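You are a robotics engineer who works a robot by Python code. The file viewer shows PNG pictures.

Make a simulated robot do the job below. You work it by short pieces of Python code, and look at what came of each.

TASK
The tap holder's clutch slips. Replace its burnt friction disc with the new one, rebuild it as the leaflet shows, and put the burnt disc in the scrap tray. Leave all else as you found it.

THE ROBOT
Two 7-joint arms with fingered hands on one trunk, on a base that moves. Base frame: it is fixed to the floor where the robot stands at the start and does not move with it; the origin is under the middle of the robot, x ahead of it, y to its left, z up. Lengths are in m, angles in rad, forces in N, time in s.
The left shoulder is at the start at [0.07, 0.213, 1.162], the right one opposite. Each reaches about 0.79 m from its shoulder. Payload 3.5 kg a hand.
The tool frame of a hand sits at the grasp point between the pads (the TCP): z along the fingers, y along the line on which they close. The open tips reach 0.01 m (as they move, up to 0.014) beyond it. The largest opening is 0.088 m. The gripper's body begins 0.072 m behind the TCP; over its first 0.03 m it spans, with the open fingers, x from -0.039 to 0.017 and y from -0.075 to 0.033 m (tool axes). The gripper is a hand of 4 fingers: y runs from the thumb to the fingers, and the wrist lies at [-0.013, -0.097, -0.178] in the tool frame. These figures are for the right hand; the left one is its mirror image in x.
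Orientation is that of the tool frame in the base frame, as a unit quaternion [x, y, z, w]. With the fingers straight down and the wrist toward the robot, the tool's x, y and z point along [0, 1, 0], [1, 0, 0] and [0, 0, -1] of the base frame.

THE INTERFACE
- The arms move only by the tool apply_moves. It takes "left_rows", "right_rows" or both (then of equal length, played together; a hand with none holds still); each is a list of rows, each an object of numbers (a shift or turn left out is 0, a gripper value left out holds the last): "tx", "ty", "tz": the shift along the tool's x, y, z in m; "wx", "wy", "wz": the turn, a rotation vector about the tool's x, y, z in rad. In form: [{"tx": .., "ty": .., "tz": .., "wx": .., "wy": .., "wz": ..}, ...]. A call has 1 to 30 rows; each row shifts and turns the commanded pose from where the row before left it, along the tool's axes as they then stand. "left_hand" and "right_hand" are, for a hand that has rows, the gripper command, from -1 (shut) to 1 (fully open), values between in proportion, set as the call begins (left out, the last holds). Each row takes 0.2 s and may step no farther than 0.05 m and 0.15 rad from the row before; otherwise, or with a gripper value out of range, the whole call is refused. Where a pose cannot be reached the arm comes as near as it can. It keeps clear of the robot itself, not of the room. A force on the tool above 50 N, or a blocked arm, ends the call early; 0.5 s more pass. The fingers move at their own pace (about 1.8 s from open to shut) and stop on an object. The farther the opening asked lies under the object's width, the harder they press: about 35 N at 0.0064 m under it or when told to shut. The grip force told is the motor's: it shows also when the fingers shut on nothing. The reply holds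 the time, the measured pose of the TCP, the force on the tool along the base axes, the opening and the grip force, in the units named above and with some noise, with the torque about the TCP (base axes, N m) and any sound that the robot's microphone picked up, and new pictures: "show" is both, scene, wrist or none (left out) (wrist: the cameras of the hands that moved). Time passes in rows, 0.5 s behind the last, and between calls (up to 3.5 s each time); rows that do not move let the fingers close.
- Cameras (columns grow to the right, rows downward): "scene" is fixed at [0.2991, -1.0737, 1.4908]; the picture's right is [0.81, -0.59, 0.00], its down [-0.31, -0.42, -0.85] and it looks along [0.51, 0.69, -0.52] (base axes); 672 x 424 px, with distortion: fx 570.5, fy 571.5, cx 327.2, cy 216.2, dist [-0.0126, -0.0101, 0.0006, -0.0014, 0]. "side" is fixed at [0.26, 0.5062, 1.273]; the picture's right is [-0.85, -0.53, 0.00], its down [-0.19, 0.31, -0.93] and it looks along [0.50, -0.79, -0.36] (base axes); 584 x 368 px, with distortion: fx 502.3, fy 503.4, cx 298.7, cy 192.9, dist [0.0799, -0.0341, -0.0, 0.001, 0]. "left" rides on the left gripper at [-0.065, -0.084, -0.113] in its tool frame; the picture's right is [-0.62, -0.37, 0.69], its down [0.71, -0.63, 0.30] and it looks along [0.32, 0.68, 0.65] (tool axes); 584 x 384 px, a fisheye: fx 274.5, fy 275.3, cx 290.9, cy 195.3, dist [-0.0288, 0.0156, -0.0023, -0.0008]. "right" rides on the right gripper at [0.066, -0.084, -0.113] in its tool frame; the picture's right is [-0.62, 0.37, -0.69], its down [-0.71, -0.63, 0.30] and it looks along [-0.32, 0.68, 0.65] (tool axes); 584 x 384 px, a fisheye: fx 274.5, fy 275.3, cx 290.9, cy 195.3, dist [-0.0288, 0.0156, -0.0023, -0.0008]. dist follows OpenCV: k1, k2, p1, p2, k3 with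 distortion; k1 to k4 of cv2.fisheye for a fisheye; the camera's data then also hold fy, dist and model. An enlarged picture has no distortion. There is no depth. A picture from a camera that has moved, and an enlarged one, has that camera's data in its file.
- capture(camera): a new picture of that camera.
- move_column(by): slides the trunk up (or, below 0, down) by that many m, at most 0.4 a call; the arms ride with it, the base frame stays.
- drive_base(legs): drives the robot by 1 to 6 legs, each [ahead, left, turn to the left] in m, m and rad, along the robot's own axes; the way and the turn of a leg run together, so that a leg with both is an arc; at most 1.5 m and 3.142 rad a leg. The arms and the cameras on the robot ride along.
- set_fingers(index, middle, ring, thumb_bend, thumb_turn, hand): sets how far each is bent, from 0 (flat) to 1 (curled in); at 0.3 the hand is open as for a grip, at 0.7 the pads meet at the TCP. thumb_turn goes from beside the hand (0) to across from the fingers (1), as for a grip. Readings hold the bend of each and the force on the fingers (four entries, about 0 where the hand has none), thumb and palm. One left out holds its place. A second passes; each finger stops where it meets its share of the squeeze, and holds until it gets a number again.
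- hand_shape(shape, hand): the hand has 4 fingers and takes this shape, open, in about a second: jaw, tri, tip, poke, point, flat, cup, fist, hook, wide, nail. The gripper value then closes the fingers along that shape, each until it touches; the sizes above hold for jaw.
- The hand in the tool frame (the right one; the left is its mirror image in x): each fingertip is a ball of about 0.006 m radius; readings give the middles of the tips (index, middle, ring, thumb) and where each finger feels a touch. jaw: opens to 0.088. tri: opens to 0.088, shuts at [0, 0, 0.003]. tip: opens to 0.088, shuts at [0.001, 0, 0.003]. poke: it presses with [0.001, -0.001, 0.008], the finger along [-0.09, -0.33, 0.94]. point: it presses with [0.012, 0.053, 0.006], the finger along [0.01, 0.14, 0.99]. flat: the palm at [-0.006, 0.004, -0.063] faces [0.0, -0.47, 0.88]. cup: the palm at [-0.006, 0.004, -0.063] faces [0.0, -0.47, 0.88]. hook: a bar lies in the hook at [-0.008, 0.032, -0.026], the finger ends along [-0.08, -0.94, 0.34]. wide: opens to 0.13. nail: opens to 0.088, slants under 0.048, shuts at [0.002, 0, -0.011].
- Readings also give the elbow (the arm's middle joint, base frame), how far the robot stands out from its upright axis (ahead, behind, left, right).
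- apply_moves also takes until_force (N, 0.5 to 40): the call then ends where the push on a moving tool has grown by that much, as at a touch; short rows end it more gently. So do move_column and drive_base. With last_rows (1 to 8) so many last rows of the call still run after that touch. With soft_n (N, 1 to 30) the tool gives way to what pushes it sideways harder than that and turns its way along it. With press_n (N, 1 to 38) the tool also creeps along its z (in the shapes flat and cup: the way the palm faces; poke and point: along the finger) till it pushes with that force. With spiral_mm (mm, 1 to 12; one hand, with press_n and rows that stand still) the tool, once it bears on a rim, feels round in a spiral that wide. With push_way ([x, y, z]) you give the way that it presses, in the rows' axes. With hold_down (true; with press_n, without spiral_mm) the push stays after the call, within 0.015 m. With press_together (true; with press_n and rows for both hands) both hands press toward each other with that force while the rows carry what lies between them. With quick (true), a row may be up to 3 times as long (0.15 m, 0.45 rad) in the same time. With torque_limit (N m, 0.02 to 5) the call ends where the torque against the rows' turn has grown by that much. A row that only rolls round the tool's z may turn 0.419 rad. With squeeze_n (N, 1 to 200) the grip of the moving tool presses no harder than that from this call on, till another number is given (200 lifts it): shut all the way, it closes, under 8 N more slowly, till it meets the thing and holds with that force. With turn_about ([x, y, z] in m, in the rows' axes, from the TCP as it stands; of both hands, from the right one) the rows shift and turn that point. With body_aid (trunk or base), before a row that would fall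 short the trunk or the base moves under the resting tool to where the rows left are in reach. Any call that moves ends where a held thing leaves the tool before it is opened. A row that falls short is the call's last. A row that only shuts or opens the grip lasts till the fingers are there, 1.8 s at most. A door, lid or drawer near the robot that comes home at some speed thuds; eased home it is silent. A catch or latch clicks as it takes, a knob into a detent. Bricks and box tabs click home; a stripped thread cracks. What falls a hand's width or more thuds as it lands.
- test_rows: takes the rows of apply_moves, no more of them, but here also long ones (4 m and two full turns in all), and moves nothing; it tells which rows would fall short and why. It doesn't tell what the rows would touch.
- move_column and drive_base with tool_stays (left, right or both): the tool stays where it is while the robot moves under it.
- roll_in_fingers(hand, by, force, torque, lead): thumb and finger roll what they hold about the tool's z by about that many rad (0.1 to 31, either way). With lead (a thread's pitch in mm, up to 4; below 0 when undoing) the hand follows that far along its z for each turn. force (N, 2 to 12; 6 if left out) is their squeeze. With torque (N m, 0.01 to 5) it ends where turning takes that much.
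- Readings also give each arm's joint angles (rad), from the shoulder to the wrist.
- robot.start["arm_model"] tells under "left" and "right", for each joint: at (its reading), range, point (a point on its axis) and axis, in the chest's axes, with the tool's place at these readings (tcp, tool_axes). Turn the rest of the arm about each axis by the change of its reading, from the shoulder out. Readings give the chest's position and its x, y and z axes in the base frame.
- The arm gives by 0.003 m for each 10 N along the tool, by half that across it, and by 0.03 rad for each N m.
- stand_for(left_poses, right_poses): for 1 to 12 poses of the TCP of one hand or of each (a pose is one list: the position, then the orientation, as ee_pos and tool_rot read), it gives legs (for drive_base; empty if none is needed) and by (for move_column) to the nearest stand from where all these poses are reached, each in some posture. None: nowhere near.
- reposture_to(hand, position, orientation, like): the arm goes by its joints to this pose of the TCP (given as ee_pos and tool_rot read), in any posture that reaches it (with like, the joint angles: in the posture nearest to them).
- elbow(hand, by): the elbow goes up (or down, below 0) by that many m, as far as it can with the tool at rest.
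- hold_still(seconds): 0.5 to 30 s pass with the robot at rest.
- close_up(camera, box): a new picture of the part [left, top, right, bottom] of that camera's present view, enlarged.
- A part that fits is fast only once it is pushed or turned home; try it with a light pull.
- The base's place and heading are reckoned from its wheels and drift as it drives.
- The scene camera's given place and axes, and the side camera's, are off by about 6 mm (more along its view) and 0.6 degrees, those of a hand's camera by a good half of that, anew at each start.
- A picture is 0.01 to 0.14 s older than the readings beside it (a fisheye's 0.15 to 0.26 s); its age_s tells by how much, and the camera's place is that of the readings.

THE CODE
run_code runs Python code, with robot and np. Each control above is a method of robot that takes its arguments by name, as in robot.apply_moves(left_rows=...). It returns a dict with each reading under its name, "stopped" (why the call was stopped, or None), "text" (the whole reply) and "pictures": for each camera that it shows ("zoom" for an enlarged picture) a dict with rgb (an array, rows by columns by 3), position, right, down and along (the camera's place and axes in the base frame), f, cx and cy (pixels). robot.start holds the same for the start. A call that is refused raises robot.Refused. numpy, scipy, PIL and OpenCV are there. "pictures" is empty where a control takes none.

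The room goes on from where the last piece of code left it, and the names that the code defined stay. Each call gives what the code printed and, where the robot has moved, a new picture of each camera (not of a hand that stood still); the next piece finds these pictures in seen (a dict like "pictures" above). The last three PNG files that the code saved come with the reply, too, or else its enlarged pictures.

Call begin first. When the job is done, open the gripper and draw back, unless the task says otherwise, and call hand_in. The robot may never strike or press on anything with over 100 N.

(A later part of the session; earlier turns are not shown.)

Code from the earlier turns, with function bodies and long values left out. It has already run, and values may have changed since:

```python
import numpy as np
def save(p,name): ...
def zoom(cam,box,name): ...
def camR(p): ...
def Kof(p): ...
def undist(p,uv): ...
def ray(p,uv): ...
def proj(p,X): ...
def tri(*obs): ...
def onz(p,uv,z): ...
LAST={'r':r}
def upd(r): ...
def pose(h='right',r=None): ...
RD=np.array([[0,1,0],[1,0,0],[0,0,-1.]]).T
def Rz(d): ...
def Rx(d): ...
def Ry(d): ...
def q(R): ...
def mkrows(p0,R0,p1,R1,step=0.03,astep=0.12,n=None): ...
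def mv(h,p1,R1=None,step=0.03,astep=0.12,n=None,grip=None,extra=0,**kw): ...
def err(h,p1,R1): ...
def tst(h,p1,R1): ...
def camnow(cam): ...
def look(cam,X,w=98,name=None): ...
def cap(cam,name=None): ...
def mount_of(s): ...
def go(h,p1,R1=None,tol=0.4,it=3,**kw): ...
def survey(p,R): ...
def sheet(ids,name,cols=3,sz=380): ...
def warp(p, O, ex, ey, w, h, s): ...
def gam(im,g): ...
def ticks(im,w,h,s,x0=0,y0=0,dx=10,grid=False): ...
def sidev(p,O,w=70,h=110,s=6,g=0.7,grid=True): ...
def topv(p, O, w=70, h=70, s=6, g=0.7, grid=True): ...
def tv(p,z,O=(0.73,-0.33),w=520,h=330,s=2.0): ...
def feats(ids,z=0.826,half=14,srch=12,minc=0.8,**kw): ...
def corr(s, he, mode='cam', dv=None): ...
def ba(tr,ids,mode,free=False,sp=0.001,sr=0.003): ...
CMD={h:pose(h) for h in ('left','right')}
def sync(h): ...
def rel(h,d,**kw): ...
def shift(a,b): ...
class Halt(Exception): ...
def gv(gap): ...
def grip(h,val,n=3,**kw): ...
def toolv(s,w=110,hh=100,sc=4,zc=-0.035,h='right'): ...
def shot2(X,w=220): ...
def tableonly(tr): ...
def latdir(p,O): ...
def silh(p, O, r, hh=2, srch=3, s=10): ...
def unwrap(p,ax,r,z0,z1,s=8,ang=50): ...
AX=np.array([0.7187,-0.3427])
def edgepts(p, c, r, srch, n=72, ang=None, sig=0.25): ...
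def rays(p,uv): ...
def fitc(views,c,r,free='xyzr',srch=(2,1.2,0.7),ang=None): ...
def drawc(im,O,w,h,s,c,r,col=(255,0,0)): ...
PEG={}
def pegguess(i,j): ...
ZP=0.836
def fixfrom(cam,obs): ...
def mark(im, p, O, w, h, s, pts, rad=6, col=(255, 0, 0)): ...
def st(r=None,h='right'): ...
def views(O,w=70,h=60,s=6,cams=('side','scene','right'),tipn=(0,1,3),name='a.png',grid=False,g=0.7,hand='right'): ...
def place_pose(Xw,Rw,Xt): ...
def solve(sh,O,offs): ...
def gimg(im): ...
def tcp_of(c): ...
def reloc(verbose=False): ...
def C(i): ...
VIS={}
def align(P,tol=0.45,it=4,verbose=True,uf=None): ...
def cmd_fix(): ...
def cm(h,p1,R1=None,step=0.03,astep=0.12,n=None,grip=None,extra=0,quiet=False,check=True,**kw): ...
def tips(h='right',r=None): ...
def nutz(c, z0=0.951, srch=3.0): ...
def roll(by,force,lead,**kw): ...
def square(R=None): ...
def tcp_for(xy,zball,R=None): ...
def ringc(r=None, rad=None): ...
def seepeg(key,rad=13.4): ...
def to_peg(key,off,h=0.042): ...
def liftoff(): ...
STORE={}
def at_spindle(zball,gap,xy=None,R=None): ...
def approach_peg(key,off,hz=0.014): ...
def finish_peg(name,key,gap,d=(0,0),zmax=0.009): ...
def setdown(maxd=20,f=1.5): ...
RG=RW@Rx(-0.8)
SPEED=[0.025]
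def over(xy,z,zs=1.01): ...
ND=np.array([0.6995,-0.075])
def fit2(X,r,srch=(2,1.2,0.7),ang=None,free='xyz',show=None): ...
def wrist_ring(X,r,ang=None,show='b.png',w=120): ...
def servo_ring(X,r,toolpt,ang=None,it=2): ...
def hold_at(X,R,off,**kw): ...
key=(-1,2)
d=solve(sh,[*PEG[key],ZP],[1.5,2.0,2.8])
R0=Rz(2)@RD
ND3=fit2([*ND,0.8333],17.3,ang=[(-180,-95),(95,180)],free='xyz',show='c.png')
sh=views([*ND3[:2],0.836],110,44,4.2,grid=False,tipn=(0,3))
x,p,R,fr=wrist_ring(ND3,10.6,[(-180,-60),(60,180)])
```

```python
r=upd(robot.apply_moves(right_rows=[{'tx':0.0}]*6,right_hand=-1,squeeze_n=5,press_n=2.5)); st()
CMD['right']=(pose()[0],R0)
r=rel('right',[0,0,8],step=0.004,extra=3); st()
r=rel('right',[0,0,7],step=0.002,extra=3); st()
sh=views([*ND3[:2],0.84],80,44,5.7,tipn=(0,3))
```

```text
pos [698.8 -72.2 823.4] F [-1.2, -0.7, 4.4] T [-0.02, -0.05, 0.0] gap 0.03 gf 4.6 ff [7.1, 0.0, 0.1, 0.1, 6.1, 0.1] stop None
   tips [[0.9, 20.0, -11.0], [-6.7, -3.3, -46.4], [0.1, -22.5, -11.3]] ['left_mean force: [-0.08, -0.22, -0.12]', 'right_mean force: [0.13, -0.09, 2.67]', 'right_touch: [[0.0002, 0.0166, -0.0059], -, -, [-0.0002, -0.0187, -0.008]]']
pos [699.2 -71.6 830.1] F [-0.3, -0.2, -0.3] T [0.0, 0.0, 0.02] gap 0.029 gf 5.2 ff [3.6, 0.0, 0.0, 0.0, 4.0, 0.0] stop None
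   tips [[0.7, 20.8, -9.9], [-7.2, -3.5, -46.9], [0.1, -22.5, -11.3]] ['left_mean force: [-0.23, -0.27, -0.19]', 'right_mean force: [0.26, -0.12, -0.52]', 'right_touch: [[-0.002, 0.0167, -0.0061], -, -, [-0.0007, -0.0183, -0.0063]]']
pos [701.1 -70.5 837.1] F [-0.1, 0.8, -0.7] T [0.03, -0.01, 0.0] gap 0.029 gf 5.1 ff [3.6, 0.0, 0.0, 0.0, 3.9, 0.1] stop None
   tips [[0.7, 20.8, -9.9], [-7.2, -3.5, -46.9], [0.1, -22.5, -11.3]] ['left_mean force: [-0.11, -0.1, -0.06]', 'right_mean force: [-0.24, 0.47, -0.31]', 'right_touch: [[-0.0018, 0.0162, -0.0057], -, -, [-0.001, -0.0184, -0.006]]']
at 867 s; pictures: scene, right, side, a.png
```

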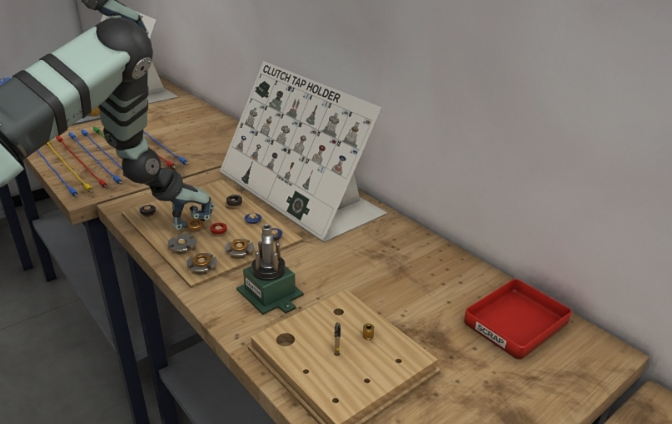

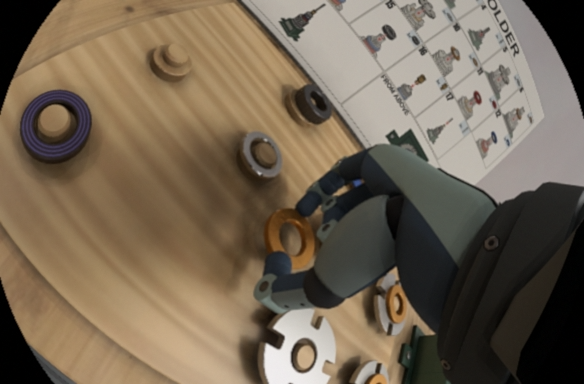

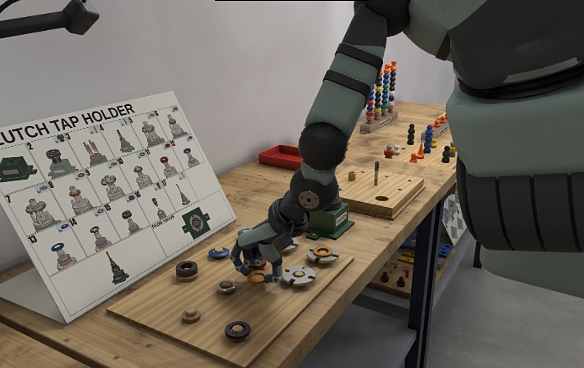

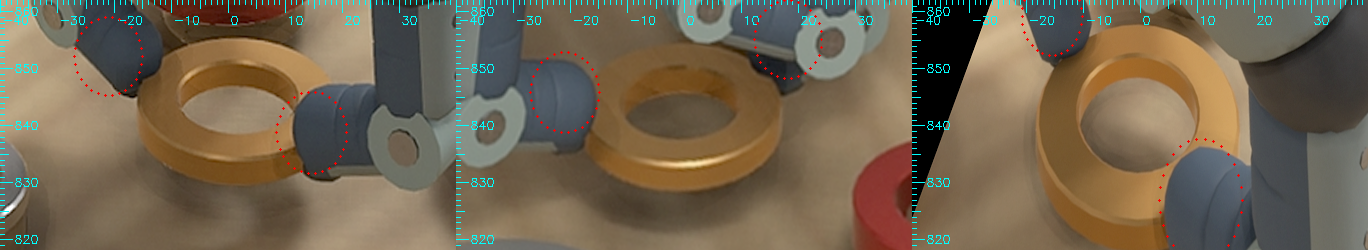

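```python
P5=fit2([0.6478,-0.1217,0.841],28.3,ang=[(-180,-95),(95,180)],free='xy',show='c.png')
DC=np.array([0.0005,-0.001,-0.005])
rel('right',[0,0,18],step=0.004)
hold_at([*P5[:2],0.860],R0,DC,step=0.008,extra=1)
hold_at([*P5[:2],0.8505],R0,DC,step=0.003,extra=3); st()
sh=views([*P5[:2],0.846],80,44,5.7,tipn=(0,3),grid=True)
```

```text
fit [ 648.4 -121.2  841.    28.3] 0.16 0.74
pos [ 649.3 -121.3  844.4] F [0.0, -0.4, 0.0] T [-0.01, -0.01, 0.0] gap 0.0289 gf 5.2 ff [4.6, 0.2, 0.0, 0.1, 4.6, 0.0] stop None
   tips [[0.7, 20.8, -9.9], [-6.5, -2.1, -48.2], [0.1, -22.5, -11.3]] ['left_mean force: [0.24, 0.03, 0.17]', 'right_mean force: [-0.18, 0.12, -0.37]', 'right_touch: [[-0.0021, 0.0158, -0.0059], -, -, [0.0002, -0.0183, -0.0061]]']
at 872 s; pictures: scene, right, side, c.png, a.png
```

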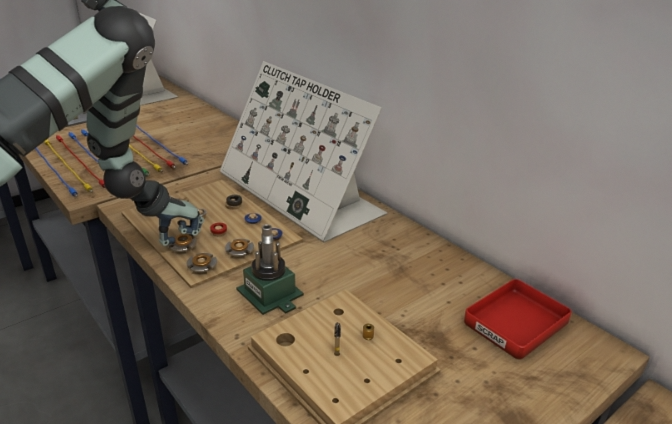

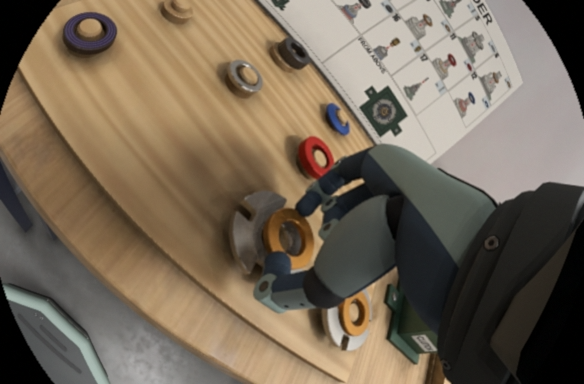

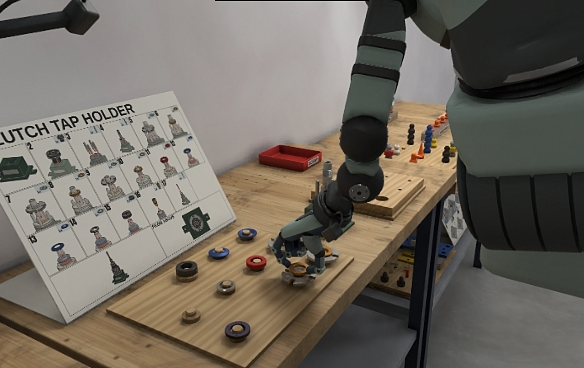

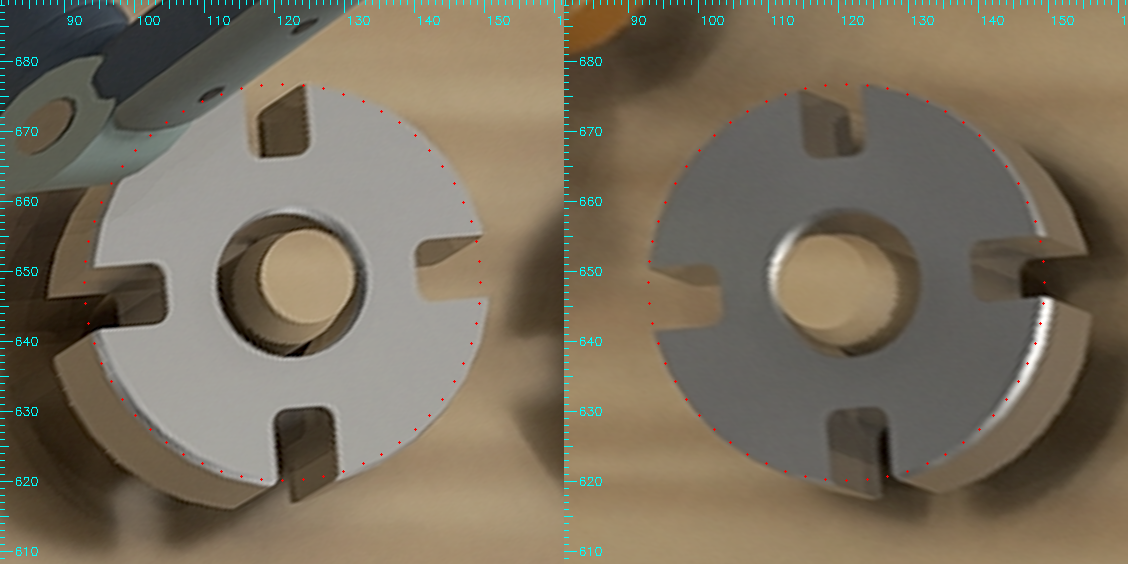

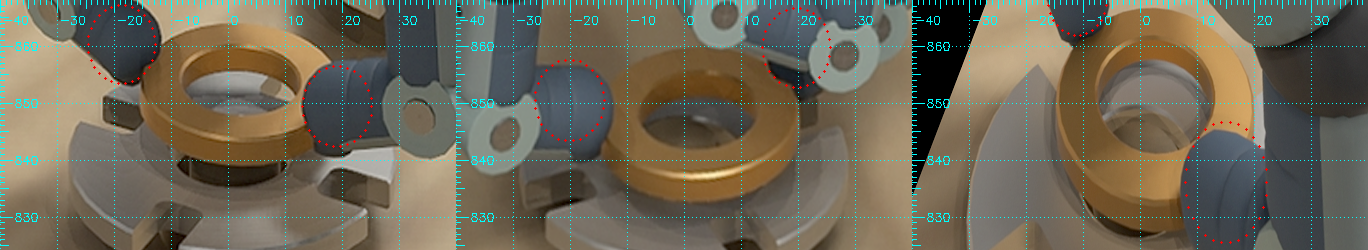

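```python
d=solve(sh,[*P5[:2],0.846],[1.6,2.4,2.7])
rel('right',[-d[0],-d[1],-1],step=0.002); rel('right',[0,0,-3],step=0.001,extra=3,until_force=1.5,quiet=True); st()
sh=views([*P5[:2],0.844],70,36,6.6,tipn=(0,3),grid=True)
```

```text
offset [ 0.96 -4.07] res [-0.24 -0.1   0.19]
pos [ 647.4 -117.6  839.7] F [0.7, 0.0, 0.1] T [0.02, 0.01, -0.01] gap 0.0289 gf 5.0 ff [4.5, 0.1, 0.0, 0.1, 4.5, 0.0] stop None
   tips [[0.7, 20.8, -9.9], [-6.5, -2.1, -48.2], [0.1, -22.5, -11.3]] ['left_mean force: [-0.13, 0.18, 0.17]', 'right_mean force: [-0.23, 0.14, -0.39]', 'right_touch: [[-0.0022, 0.0161, -0.0059], -, -, [0.0, -0.0187, -0.0046]]']
at 875 s; pictures: scene, right, side, a.png
```

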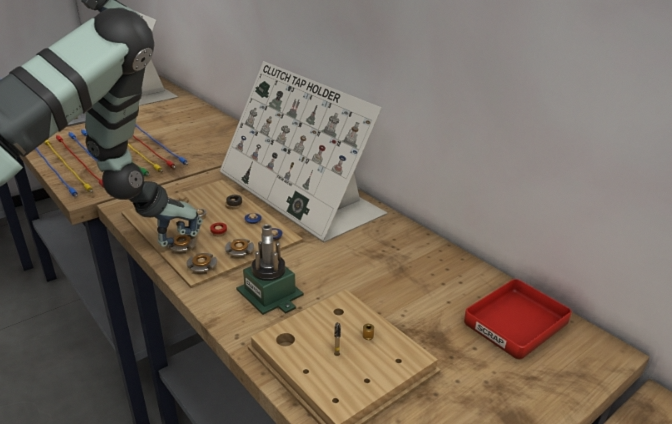

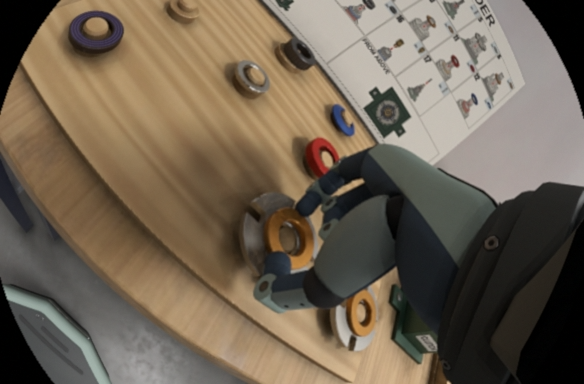

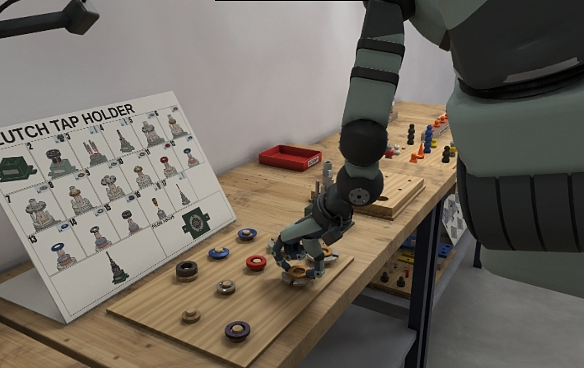

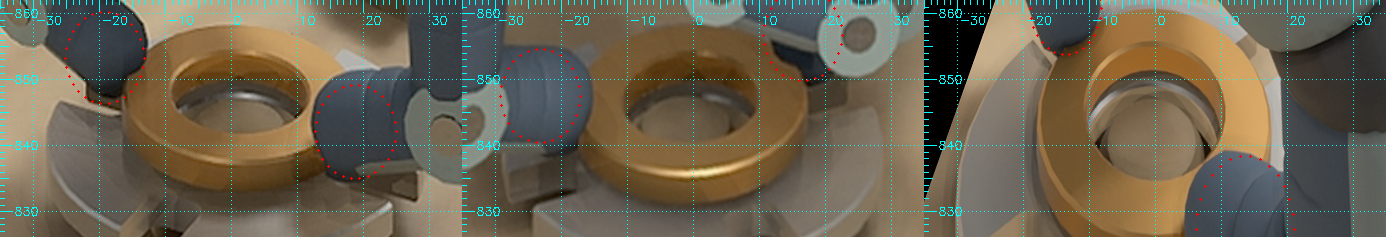

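```python
r=rel('right',[0,0,-4.5],step=0.0005,until_force=1.2,quiet=True,extra=1); st()
grip('right',gv(0.044),n=5); rel('right',[0,0,40],step=0.005)
upd(robot.hand_shape(shape='tri',hand='right'))
cm('right',[*P5[:2],0.90],RG,astep=0.1,grip=gv(0.078),extra=3)
D5=fit2([*P5[:2],0.846],17.3,ang=[(-180,-95),(95,180)],free='xy',show='b.png')
P5=fit2([*P5[:2],0.841],28.3,ang=[(-180,-95),(95,180)],free='xy',show='c.png')
z=look('right',[*P5[:2],0.843],110); save(z,'a.png')
```

```text
pos [ 648.6 -118.4  838.7] F [-0.2, 0.8, 0.9] T [-0.01, -0.02, -0.03] gap 0.029 gf 5.5 ff [4.7, 0.0, 0.1, 0.1, 5.2, 0.0] stop stopped in row 5 (right hand): the force on the tool changed by as much as was asked; the commanded pose now lies on the row's line, as far along as the tool got
   tips [[0.7, 20.8, -9.9], [-6.5, -2.1, -48.2], [0.1, -22.5, -11.3]] ['right_touch: [[-0.0015, 0.0163, -0.0059], -, -, [-0.0002, -0.0188, -0.0067]]']
fit [ 648.9 -121.8  846.    17.3] 0.14 0.71
fit [ 648.2 -121.2  841.    28.3] 0.14 0.64
at 884 s; pictures: scene, right, side, b.png, c.png, a.png
```

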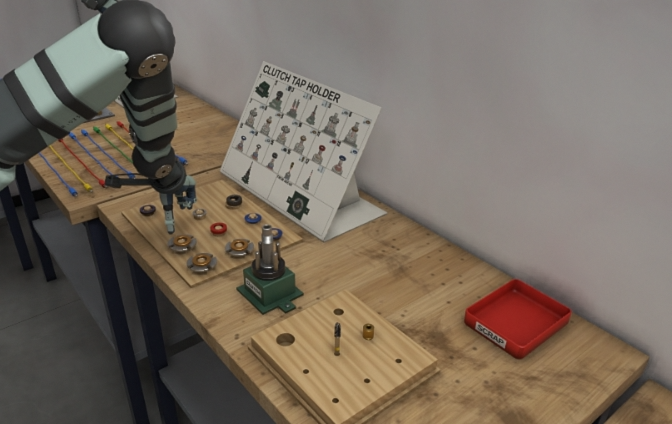

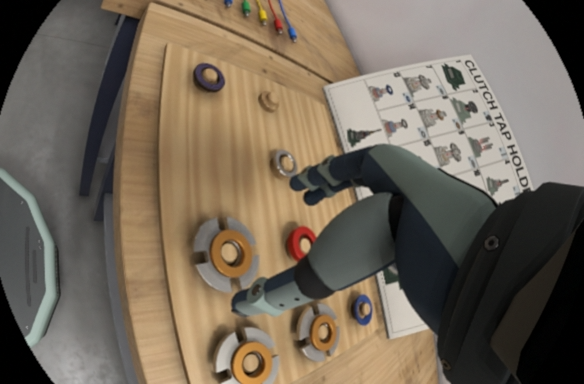

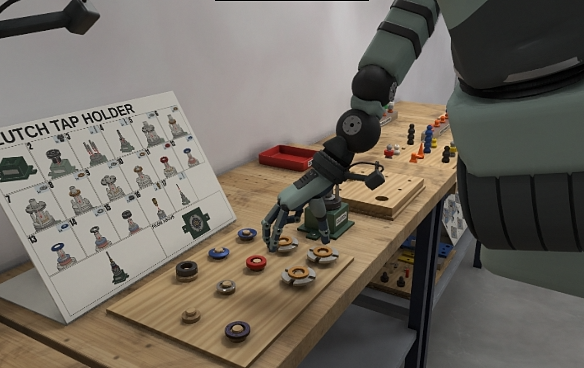

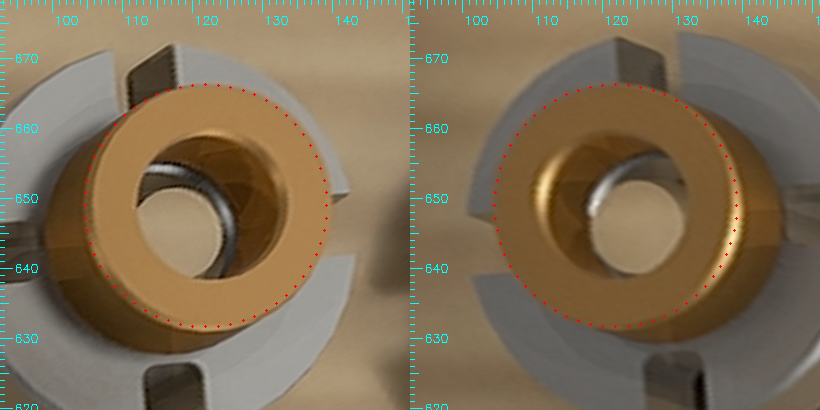

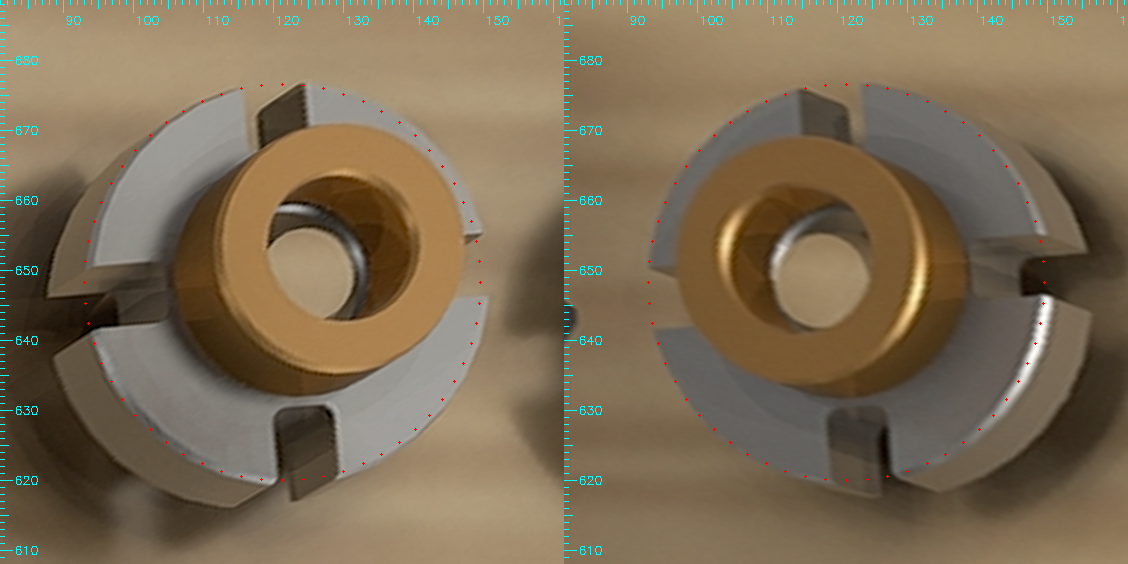

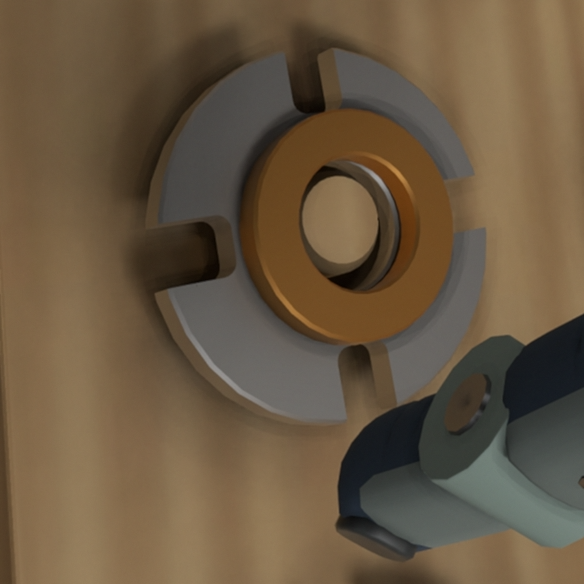

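```python
def pick_pose(Xtop,rfit,zball,gap,shift=0.0,R=None,dxy=(0,0),ang=[(-180,-60),(60,180)],xt=0.0003):
    # Xtop: centre of a visible bore edge ; dxy: part centre minus that centre
    R=RG if R is None else R
    xy=np.array(Xtop[:2])+dxy+R[:2,1]*shift; P=tcp_for(xy,zball,R)
    p=CMD['right'][0]
    if np.linalg.norm(p[:2]-P[:2])>0.02: over(P[:2],0.90)
    grip('right',gv(gap),n=3)
    CMD['right']=(CMD['right'][0],pose()[1]); cm('right',P+[0,0,0.014],R,step=0.012,extra=3)
    tp=R.T@np.append(-np.array(dxy),0)+np.array([xt,-shift-0.0005,0])
    p=servo_ring(Xtop,rfit,tp,ang,it=2)
    r=rel('right',[0,0,(P[2]-p[2])*1000],step=0.002,until_force=2,extra=3)
    x,p,Rv,fr=wrist_ring(Xtop,rfit,ang); print('z',round(p[2]*1000,1),'want',round(P[2]*1000,1),'part in tool',(Rv.T@(x+np.append(dxy,0)-p)*1000).round(1),fr)
    st(); return views([*Xtop[:2],zball+0.002],96,36,4.8,grid=True)
sh=pick_pose(D5,10.6,0.8385,0.078,shift=0.0045,dxy=P5[:2]-D5[:2])
```

```text
ring [ 648.8 -120.8  846. ] fr 0.95 d [-0.3  1.8 -9. ]
ring [ 648.1 -120.8  846. ] fr 0.89 d [ 0.5 -0.2 -8.8]
z 842.3 want 841.6 part in tool [-0.1 -5.  -3.7] 0.98
pos [ 651.4 -115.4  843.2] F [0.4, -0.2, 1.0] T [0.05, 0.01, 0.01] gap 0.0777 gf 0.0 ff [0.0, 0.0, 0.0, 0.0, 0.1, 0.1] stop None
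   tips [[6.8, 45.5, 4.2], [-8.3, 45.1, 2.6], [-0.2, -44.9, 1.9]] ['left_mean force: [-0.03, -0.04, 0.15]', 'right_mean force: [0.04, -0.19, -0.14]']
at 889 s; pictures: scene, right, side, b.png, a.png
```

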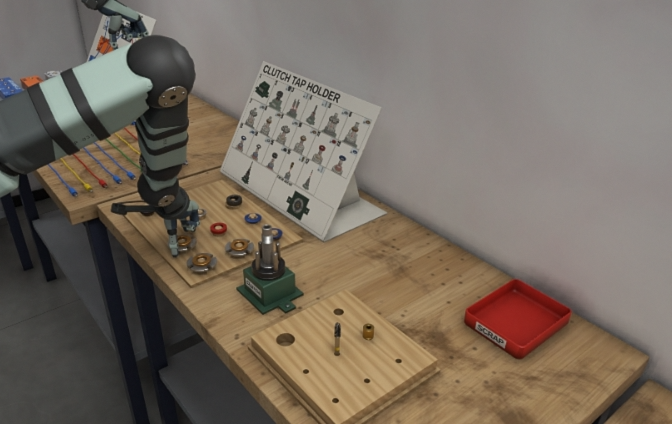

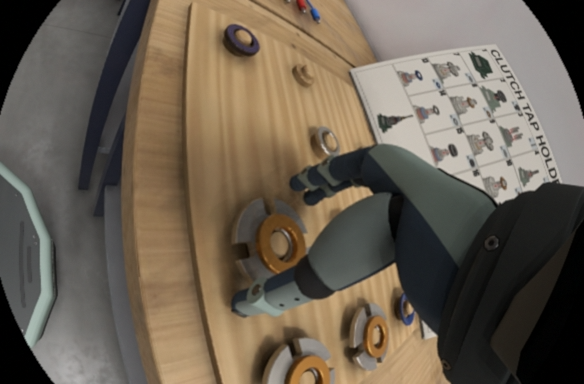

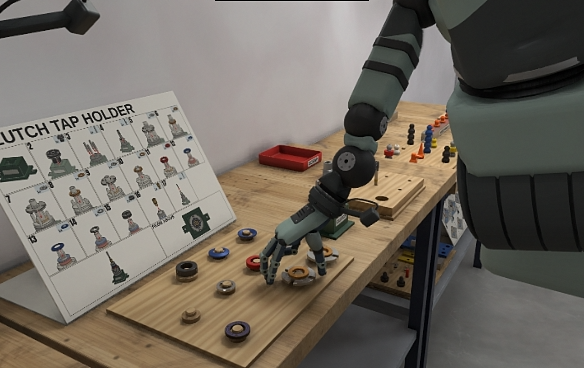

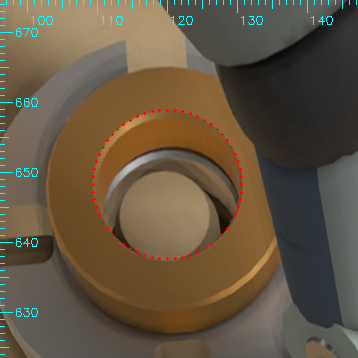

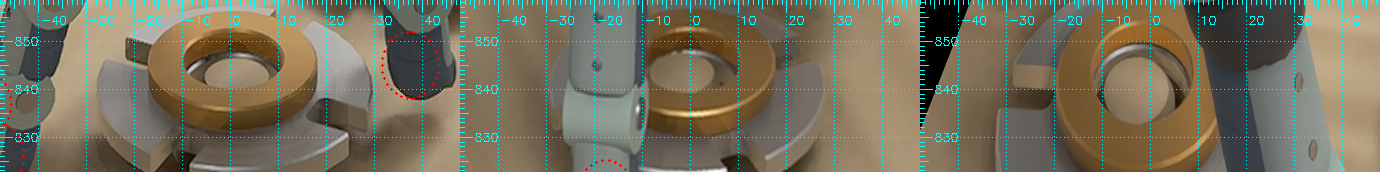

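```python
rel('right',[0,0,-1.4],n=1,extra=2)
r=grip('right',-1,n=8,squeeze_n=8); st()
r=rel('right',[0,0,15],step=0.002,until_force=4,extra=1); st()
off=ringc(rad=28.5)
# where the spindle and pins stand now
ST=fit2([*AX,0.9633],7.7,ang=[(-180,-95),(95,180)],free='xyz',show='c.png')
SPEED[0]=0.012
def to_spindle(off,zc,R=None):
    R=RG if R is None else R
    P=np.array([ST[0],ST[1],zc])-R@off
    over(P[:2],1.0); square(R); align([P[0],P[1],1.0],tol=0.7,verbose=False)
    cm('right',CMD['right'][0]+[0,0,P[2]-1.0],step=0.004,until_force=2,extra=3)
    return align(P,tol=0.4,it=3)
p,R=to_spindle(off,0.972); st()
sh=views([*ST[:2],0.968],80,50,5.7,grid=True)
c=C(look('right',p,170))
sheet([topv(c,[*ST[:2],0.9745],70,70,7,g=0.6),topv(c,[*ST[:2],0.9213],70,70,7,g=0.6)],'b.png',sz=None)
```

```text
pos [ 650.6 -115.3  840.8] F [-0.7, -1.1, 0.3] T [0.03, 0.01, -0.01] gap 0.0539 gf 7.8 ff [3.1, 3.1, 0.0, 0.1, 7.4, 0.0] stop None
   tips [[8.1, 29.2, 3.9], [-7.9, 30.1, 3.1], [0.5, -36.1, 2.5]] ['left_mean force: [-0.06, 0.09, -0.1]', 'right_mean force: [-0.42, -0.19, -0.03]', 'right_touch: [[0.007, 0.025, 0.0027], [-0.0067, 0.0249, 0.0034], -, [-0.0005, -0.0313, 0.0034]]']
pos [ 650.7 -116.2  855.8] F [0.0, 0.2, -1.9] T [0.01, -0.03, 0.01] gap 0.0504 gf 8.5 ff [3.6, 3.8, 0.0, 0.1, 7.1, 0.1] stop None
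   tips [[8.1, 29.2, 3.9], [-7.9, 30.1, 3.1], [1.1, -35.2, 2.0]] ['right_touch: [[0.007, 0.0251, 0.0033], [-0.0062, 0.0254, 0.0025], -, [0.0003, -0.0306, 0.0023]]']
touch [[6.9, 24.9, 3.0], [-6.9, 25.8, 3.0], [-0.1, -31.4, 1.8]] centre -0.1 -2.5 res [0.1 0.3 0.5]
fit [ 720.  -344.1  962.4    7.7] 0.26 0.58
aligned [ 721.9 -342.   974.4] err [-0.3 -0.2  0.2] n 68 it 0
pos [ 721.3 -340.6  975.3] F [0.1, -0.4, -1.2] T [0.01, 0.01, 0.02] gap 0.0517 gf 7.8 ff [3.1, 3.4, 0.0, 0.0, 6.6, 0.1] stop None
   tips [[7.2, 29.2, 2.7], [-7.9, 30.1, 3.1], [-0.2, -35.6, 2.5]] ['left_mean force: [-0.19, 0.26, 0.27]', 'right_mean force: [0.19, -0.35, -1.02]', 'right_touch: [[0.0062, 0.0253, 0.0031], [-0.0073, 0.0255, 0.0034], -, [-0.0002, -0.0306, 0.0031]]']
at 910 s; pictures: scene, right, side, c.png, a.png, b.png
```

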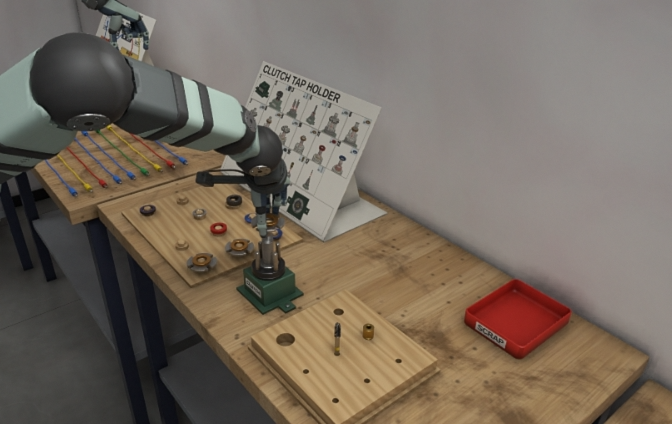

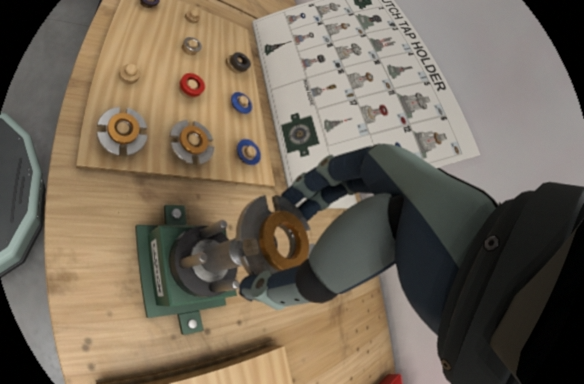

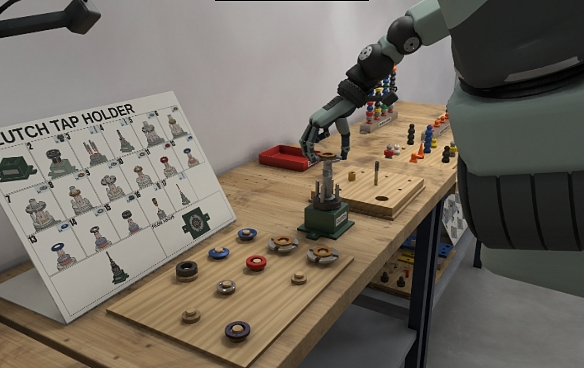

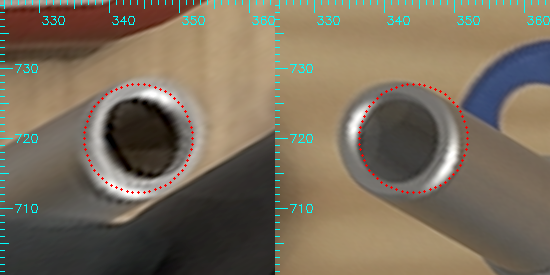

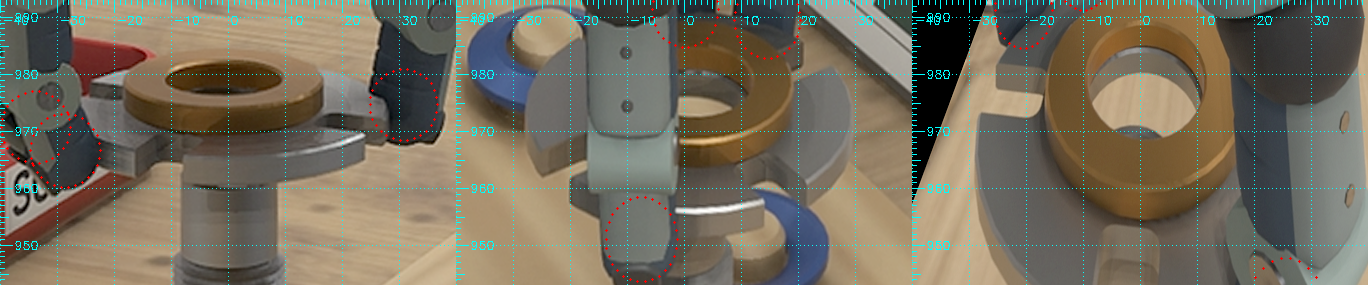

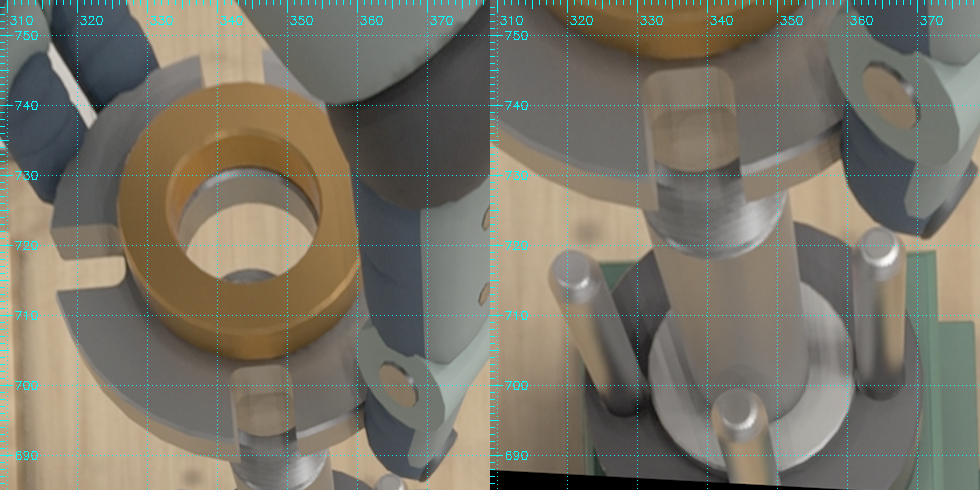

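```python
def lower(dz,f=2.5,step=0.001,d=(0,0),extra=2):
    r=rel('right',[d[0],d[1],-dz],step=step,until_force=f,quiet=True,extra=extra)
    if r['stopped']: r=upd(robot.hold_still(seconds=0.6)); r['stopped']='force'
    p,R,n=reloc(); VIS.update(p=p,R=R,t=LAST['r']['time'])
    print('lower',dz,'->',(p*1000).round(1),'F',r.get('right_mean force'),'stop',r['stopped'],'touch',r.get('right_touch')); return r,p
ST=np.array([0.7195,-0.3430,0.9633])
rel('right',[-1,1.2,0],extra=1)
r,p=lower(16)
if not r['stopped']: r,p=lower(14,d=(-0.3,0))
if not r['stopped']: r,p=lower(15,d=(-0.4,0))
sh=views([*ST[:2],0.925],80,60,5.7,grid=False)
```

```text
lower 16 -> [ 720.7 -340.7  959.7] F [0.01, 0.3, -1.22] stop None touch [[0.0059, 0.0258, 0.0042], [-0.0071, 0.0265, 0.0038], None, [0.0005, -0.0303, 0.0025]]
lower 14 -> [ 721.1 -341.   946.2] F [-0.2, -0.04, -1.37] stop None touch [[0.0068, 0.025, 0.0041], [-0.0063, 0.0259, 0.0047], None, [0.0003, -0.0307, 0.0033]]
lower 15 -> [ 721.  -340.7  932.2] F [-0.49, 0.0, -0.98] stop None touch [[0.0068, 0.0264, 0.0045], [-0.0072, 0.0269, 0.0034], None, [-0.0007, -0.0317, 0.0031]]
at 922 s; pictures: scene, right, side, a.png
```

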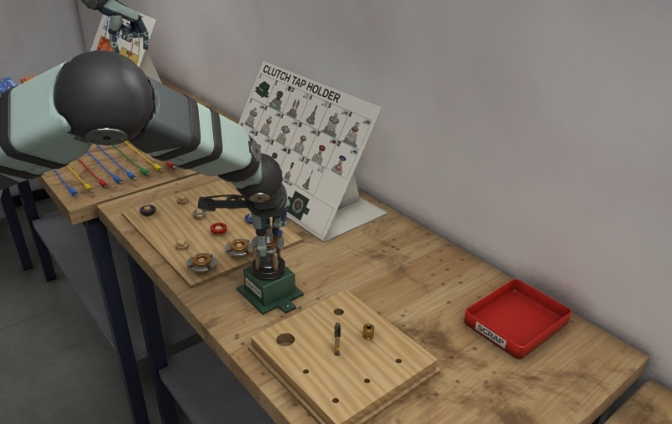

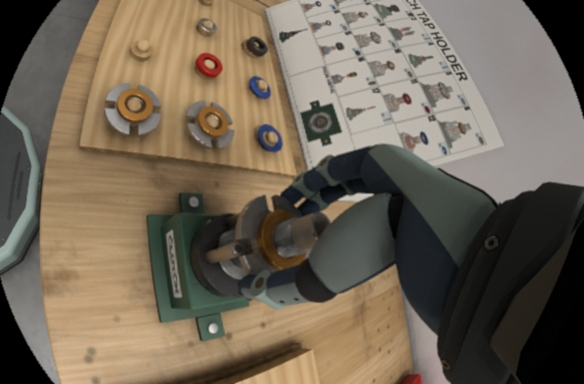

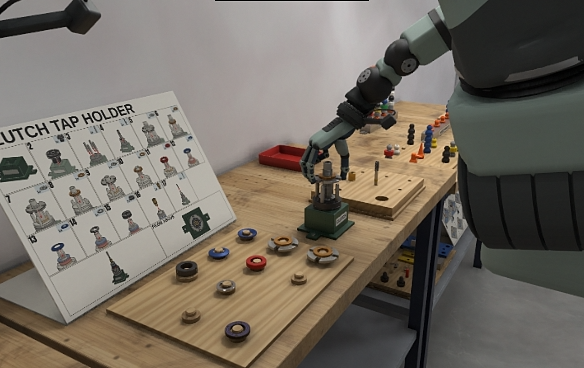

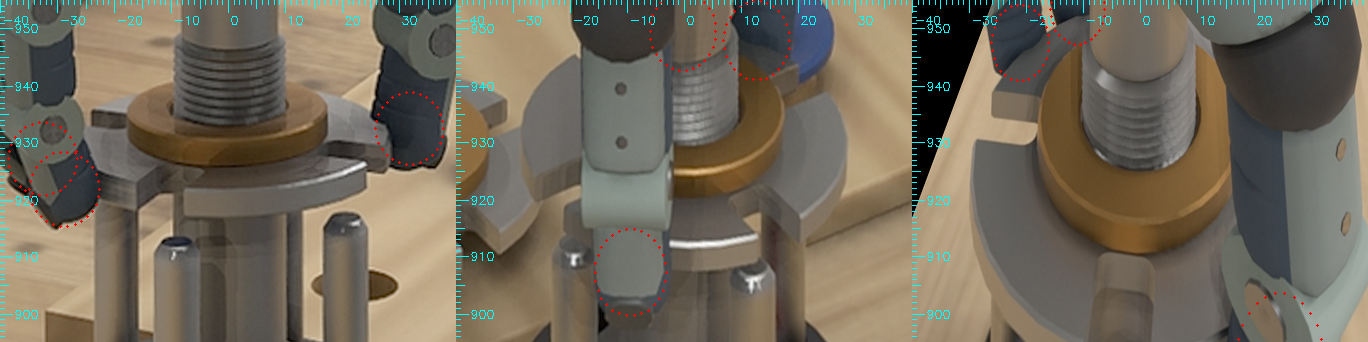

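```python
r,p=lower(13,d=(-0.5,0),step=0.0007)
if not r['stopped']: r,p=lower(12)
if not r['stopped']: r,p=lower(12.5,step=0.0007,f=2)
st()
sh=views([*ST[:2],0.903],90,60,5,grid=True)
```

```text
lower 13 -> [ 720.7 -340.8  919.5] F [-0.26, -0.35, -0.87] stop None touch [[0.0076, 0.0255, 0.0039], [-0.0065, 0.0247, 0.0031], None, [-0.0001, -0.0314, 0.0027]]
lower 12 -> [ 721.1 -340.6  907.6] F [-0.49, -0.36, -1.14] stop None touch [[0.0069, 0.0251, 0.004], [-0.0067, 0.0246, 0.0028], None, [0.0017, -0.0317, 0.0035]]
lower 12.5 -> [ 720.8 -339.9  895.6] F [-0.14, -0.11, 0.82] stop force touch [[0.0062, 0.0252, 0.0031], [-0.0064, 0.0251, 0.0027], None, [0.0004, -0.0316, 0.003]]
pos [ 720.1 -337.5  897. ] F [-0.5, 0.0, 1.1] T [-0.01, 0.0, 0.0] gap 0.0518 gf 7.8 ff [2.7, 3.8, 0.1, 0.0, 6.9, 1.0] stop force
   tips [[7.3, 29.6, 4.2], [-7.9, 28.9, 2.8], [-0.3, -35.3, 2.4]] ['left_mean force: [0.17, -0.3, -0.03]', 'right_mean force: [-0.14, -0.11, 0.82]', 'right_touch: [[0.0062, 0.0252, 0.0031], [-0.0064, 0.0251, 0.0027], -, [0.0004, -0.0316, 0.003]]']
at 936 s; pictures: scene, right, side, a.png
```

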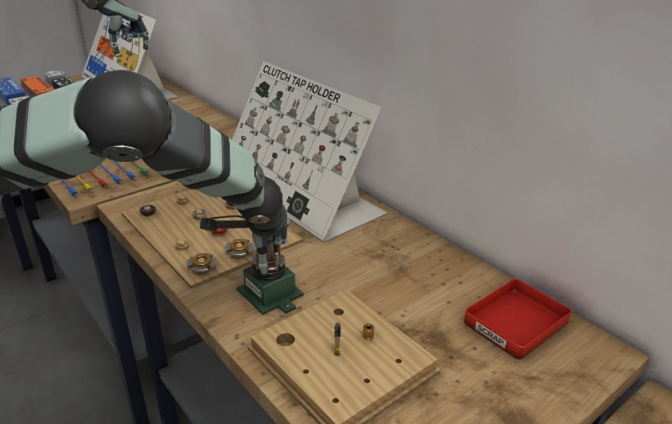

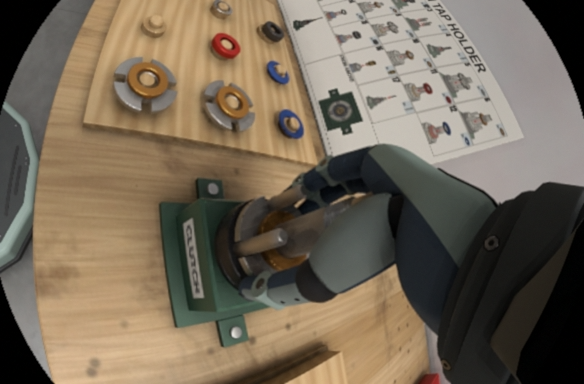

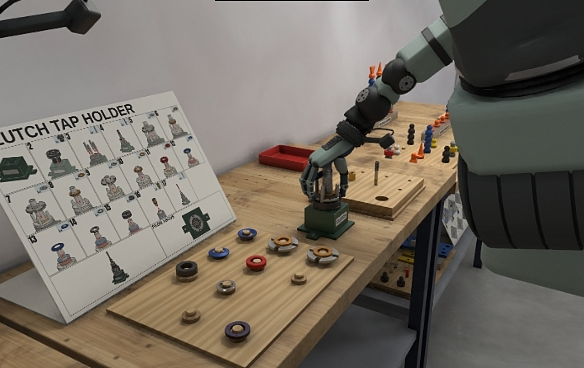

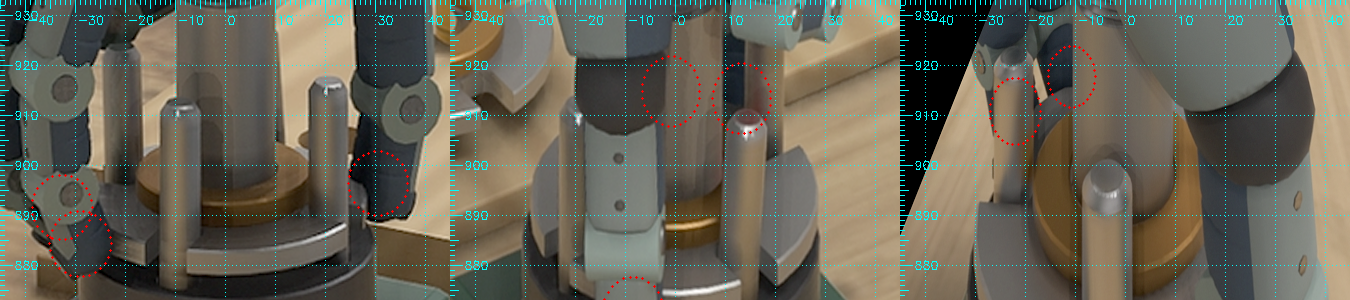

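```python
grip('right',gv(0.076),n=5); st()
rel('right',[0,0,30],step=0.003,until_force=3); rel('right',[0,0,60],step=0.012,extra=2); cmd_fix()
views([*ST[:2],0.900],80,60,5.7,grid=True,name='c.png',tipn=(0,))
SPEED[0]=0.025
D7=fit2([*PEG[(-1,-1)],0.846],17.3,ang=[(-180,-95),(95,180)],free='xy')
P7=fit2([*D7[:2],0.841],28.3,ang=[(-180,-95),(95,180)],free='xy')
sh=pick_pose(D7,10.6,0.8382,0.070,shift=0.001,dxy=P7[:2]-D7[:2])
```

```text
pos [ 720.2 -337.5  897. ] F [-0.2, -0.6, 1.3] T [-0.01, 0.02, -0.01] gap 0.0759 gf 0.0 ff [0.0, 0.0, 0.0, 0.0, 0.1, 1.0] stop None
   tips [[8.7, 43.6, 3.6], [-7.5, 42.8, 3.2], [0.0, -44.5, 1.8]] ['left_mean force: [-0.05, 0.21, -0.06]', 'right_mean force: [0.0, 0.17, 0.94]']
fit [ 650.4 -206.7  846.    17.3] 0.21 0.66
fit [ 650.4 -206.5  841.    28.3] 0.17 0.67
ring [ 649.2 -204.4  846. ] fr 0.71 d [  0.5   1.8 -10.4]
ring [ 649.8 -206.4  846. ] fr 0.82 d [ -1.1   0.2 -10.4]
z 840.0 want 841.3 part in tool [-0.  -1.9 -6. ] 0.91
pos [ 651.3 -203.3  840.8] F [0.5, -0.6, 0.4] T [0.0, -0.01, 0.01] gap 0.0739 gf 0.1 ff [0.0, 0.1, 0.2, 0.1, 0.0, 0.0] stop None
   tips [[7.9, 41.0, 4.4], [-6.6, 41.0, 2.8], [-0.2, -41.7, 3.3]] ['left_mean force: [0.22, 0.2, -0.19]', 'right_mean force: [0.25, -0.07, 0.31]']
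at 957 s; pictures: scene, right, side, c.png, b.png, a.png
```

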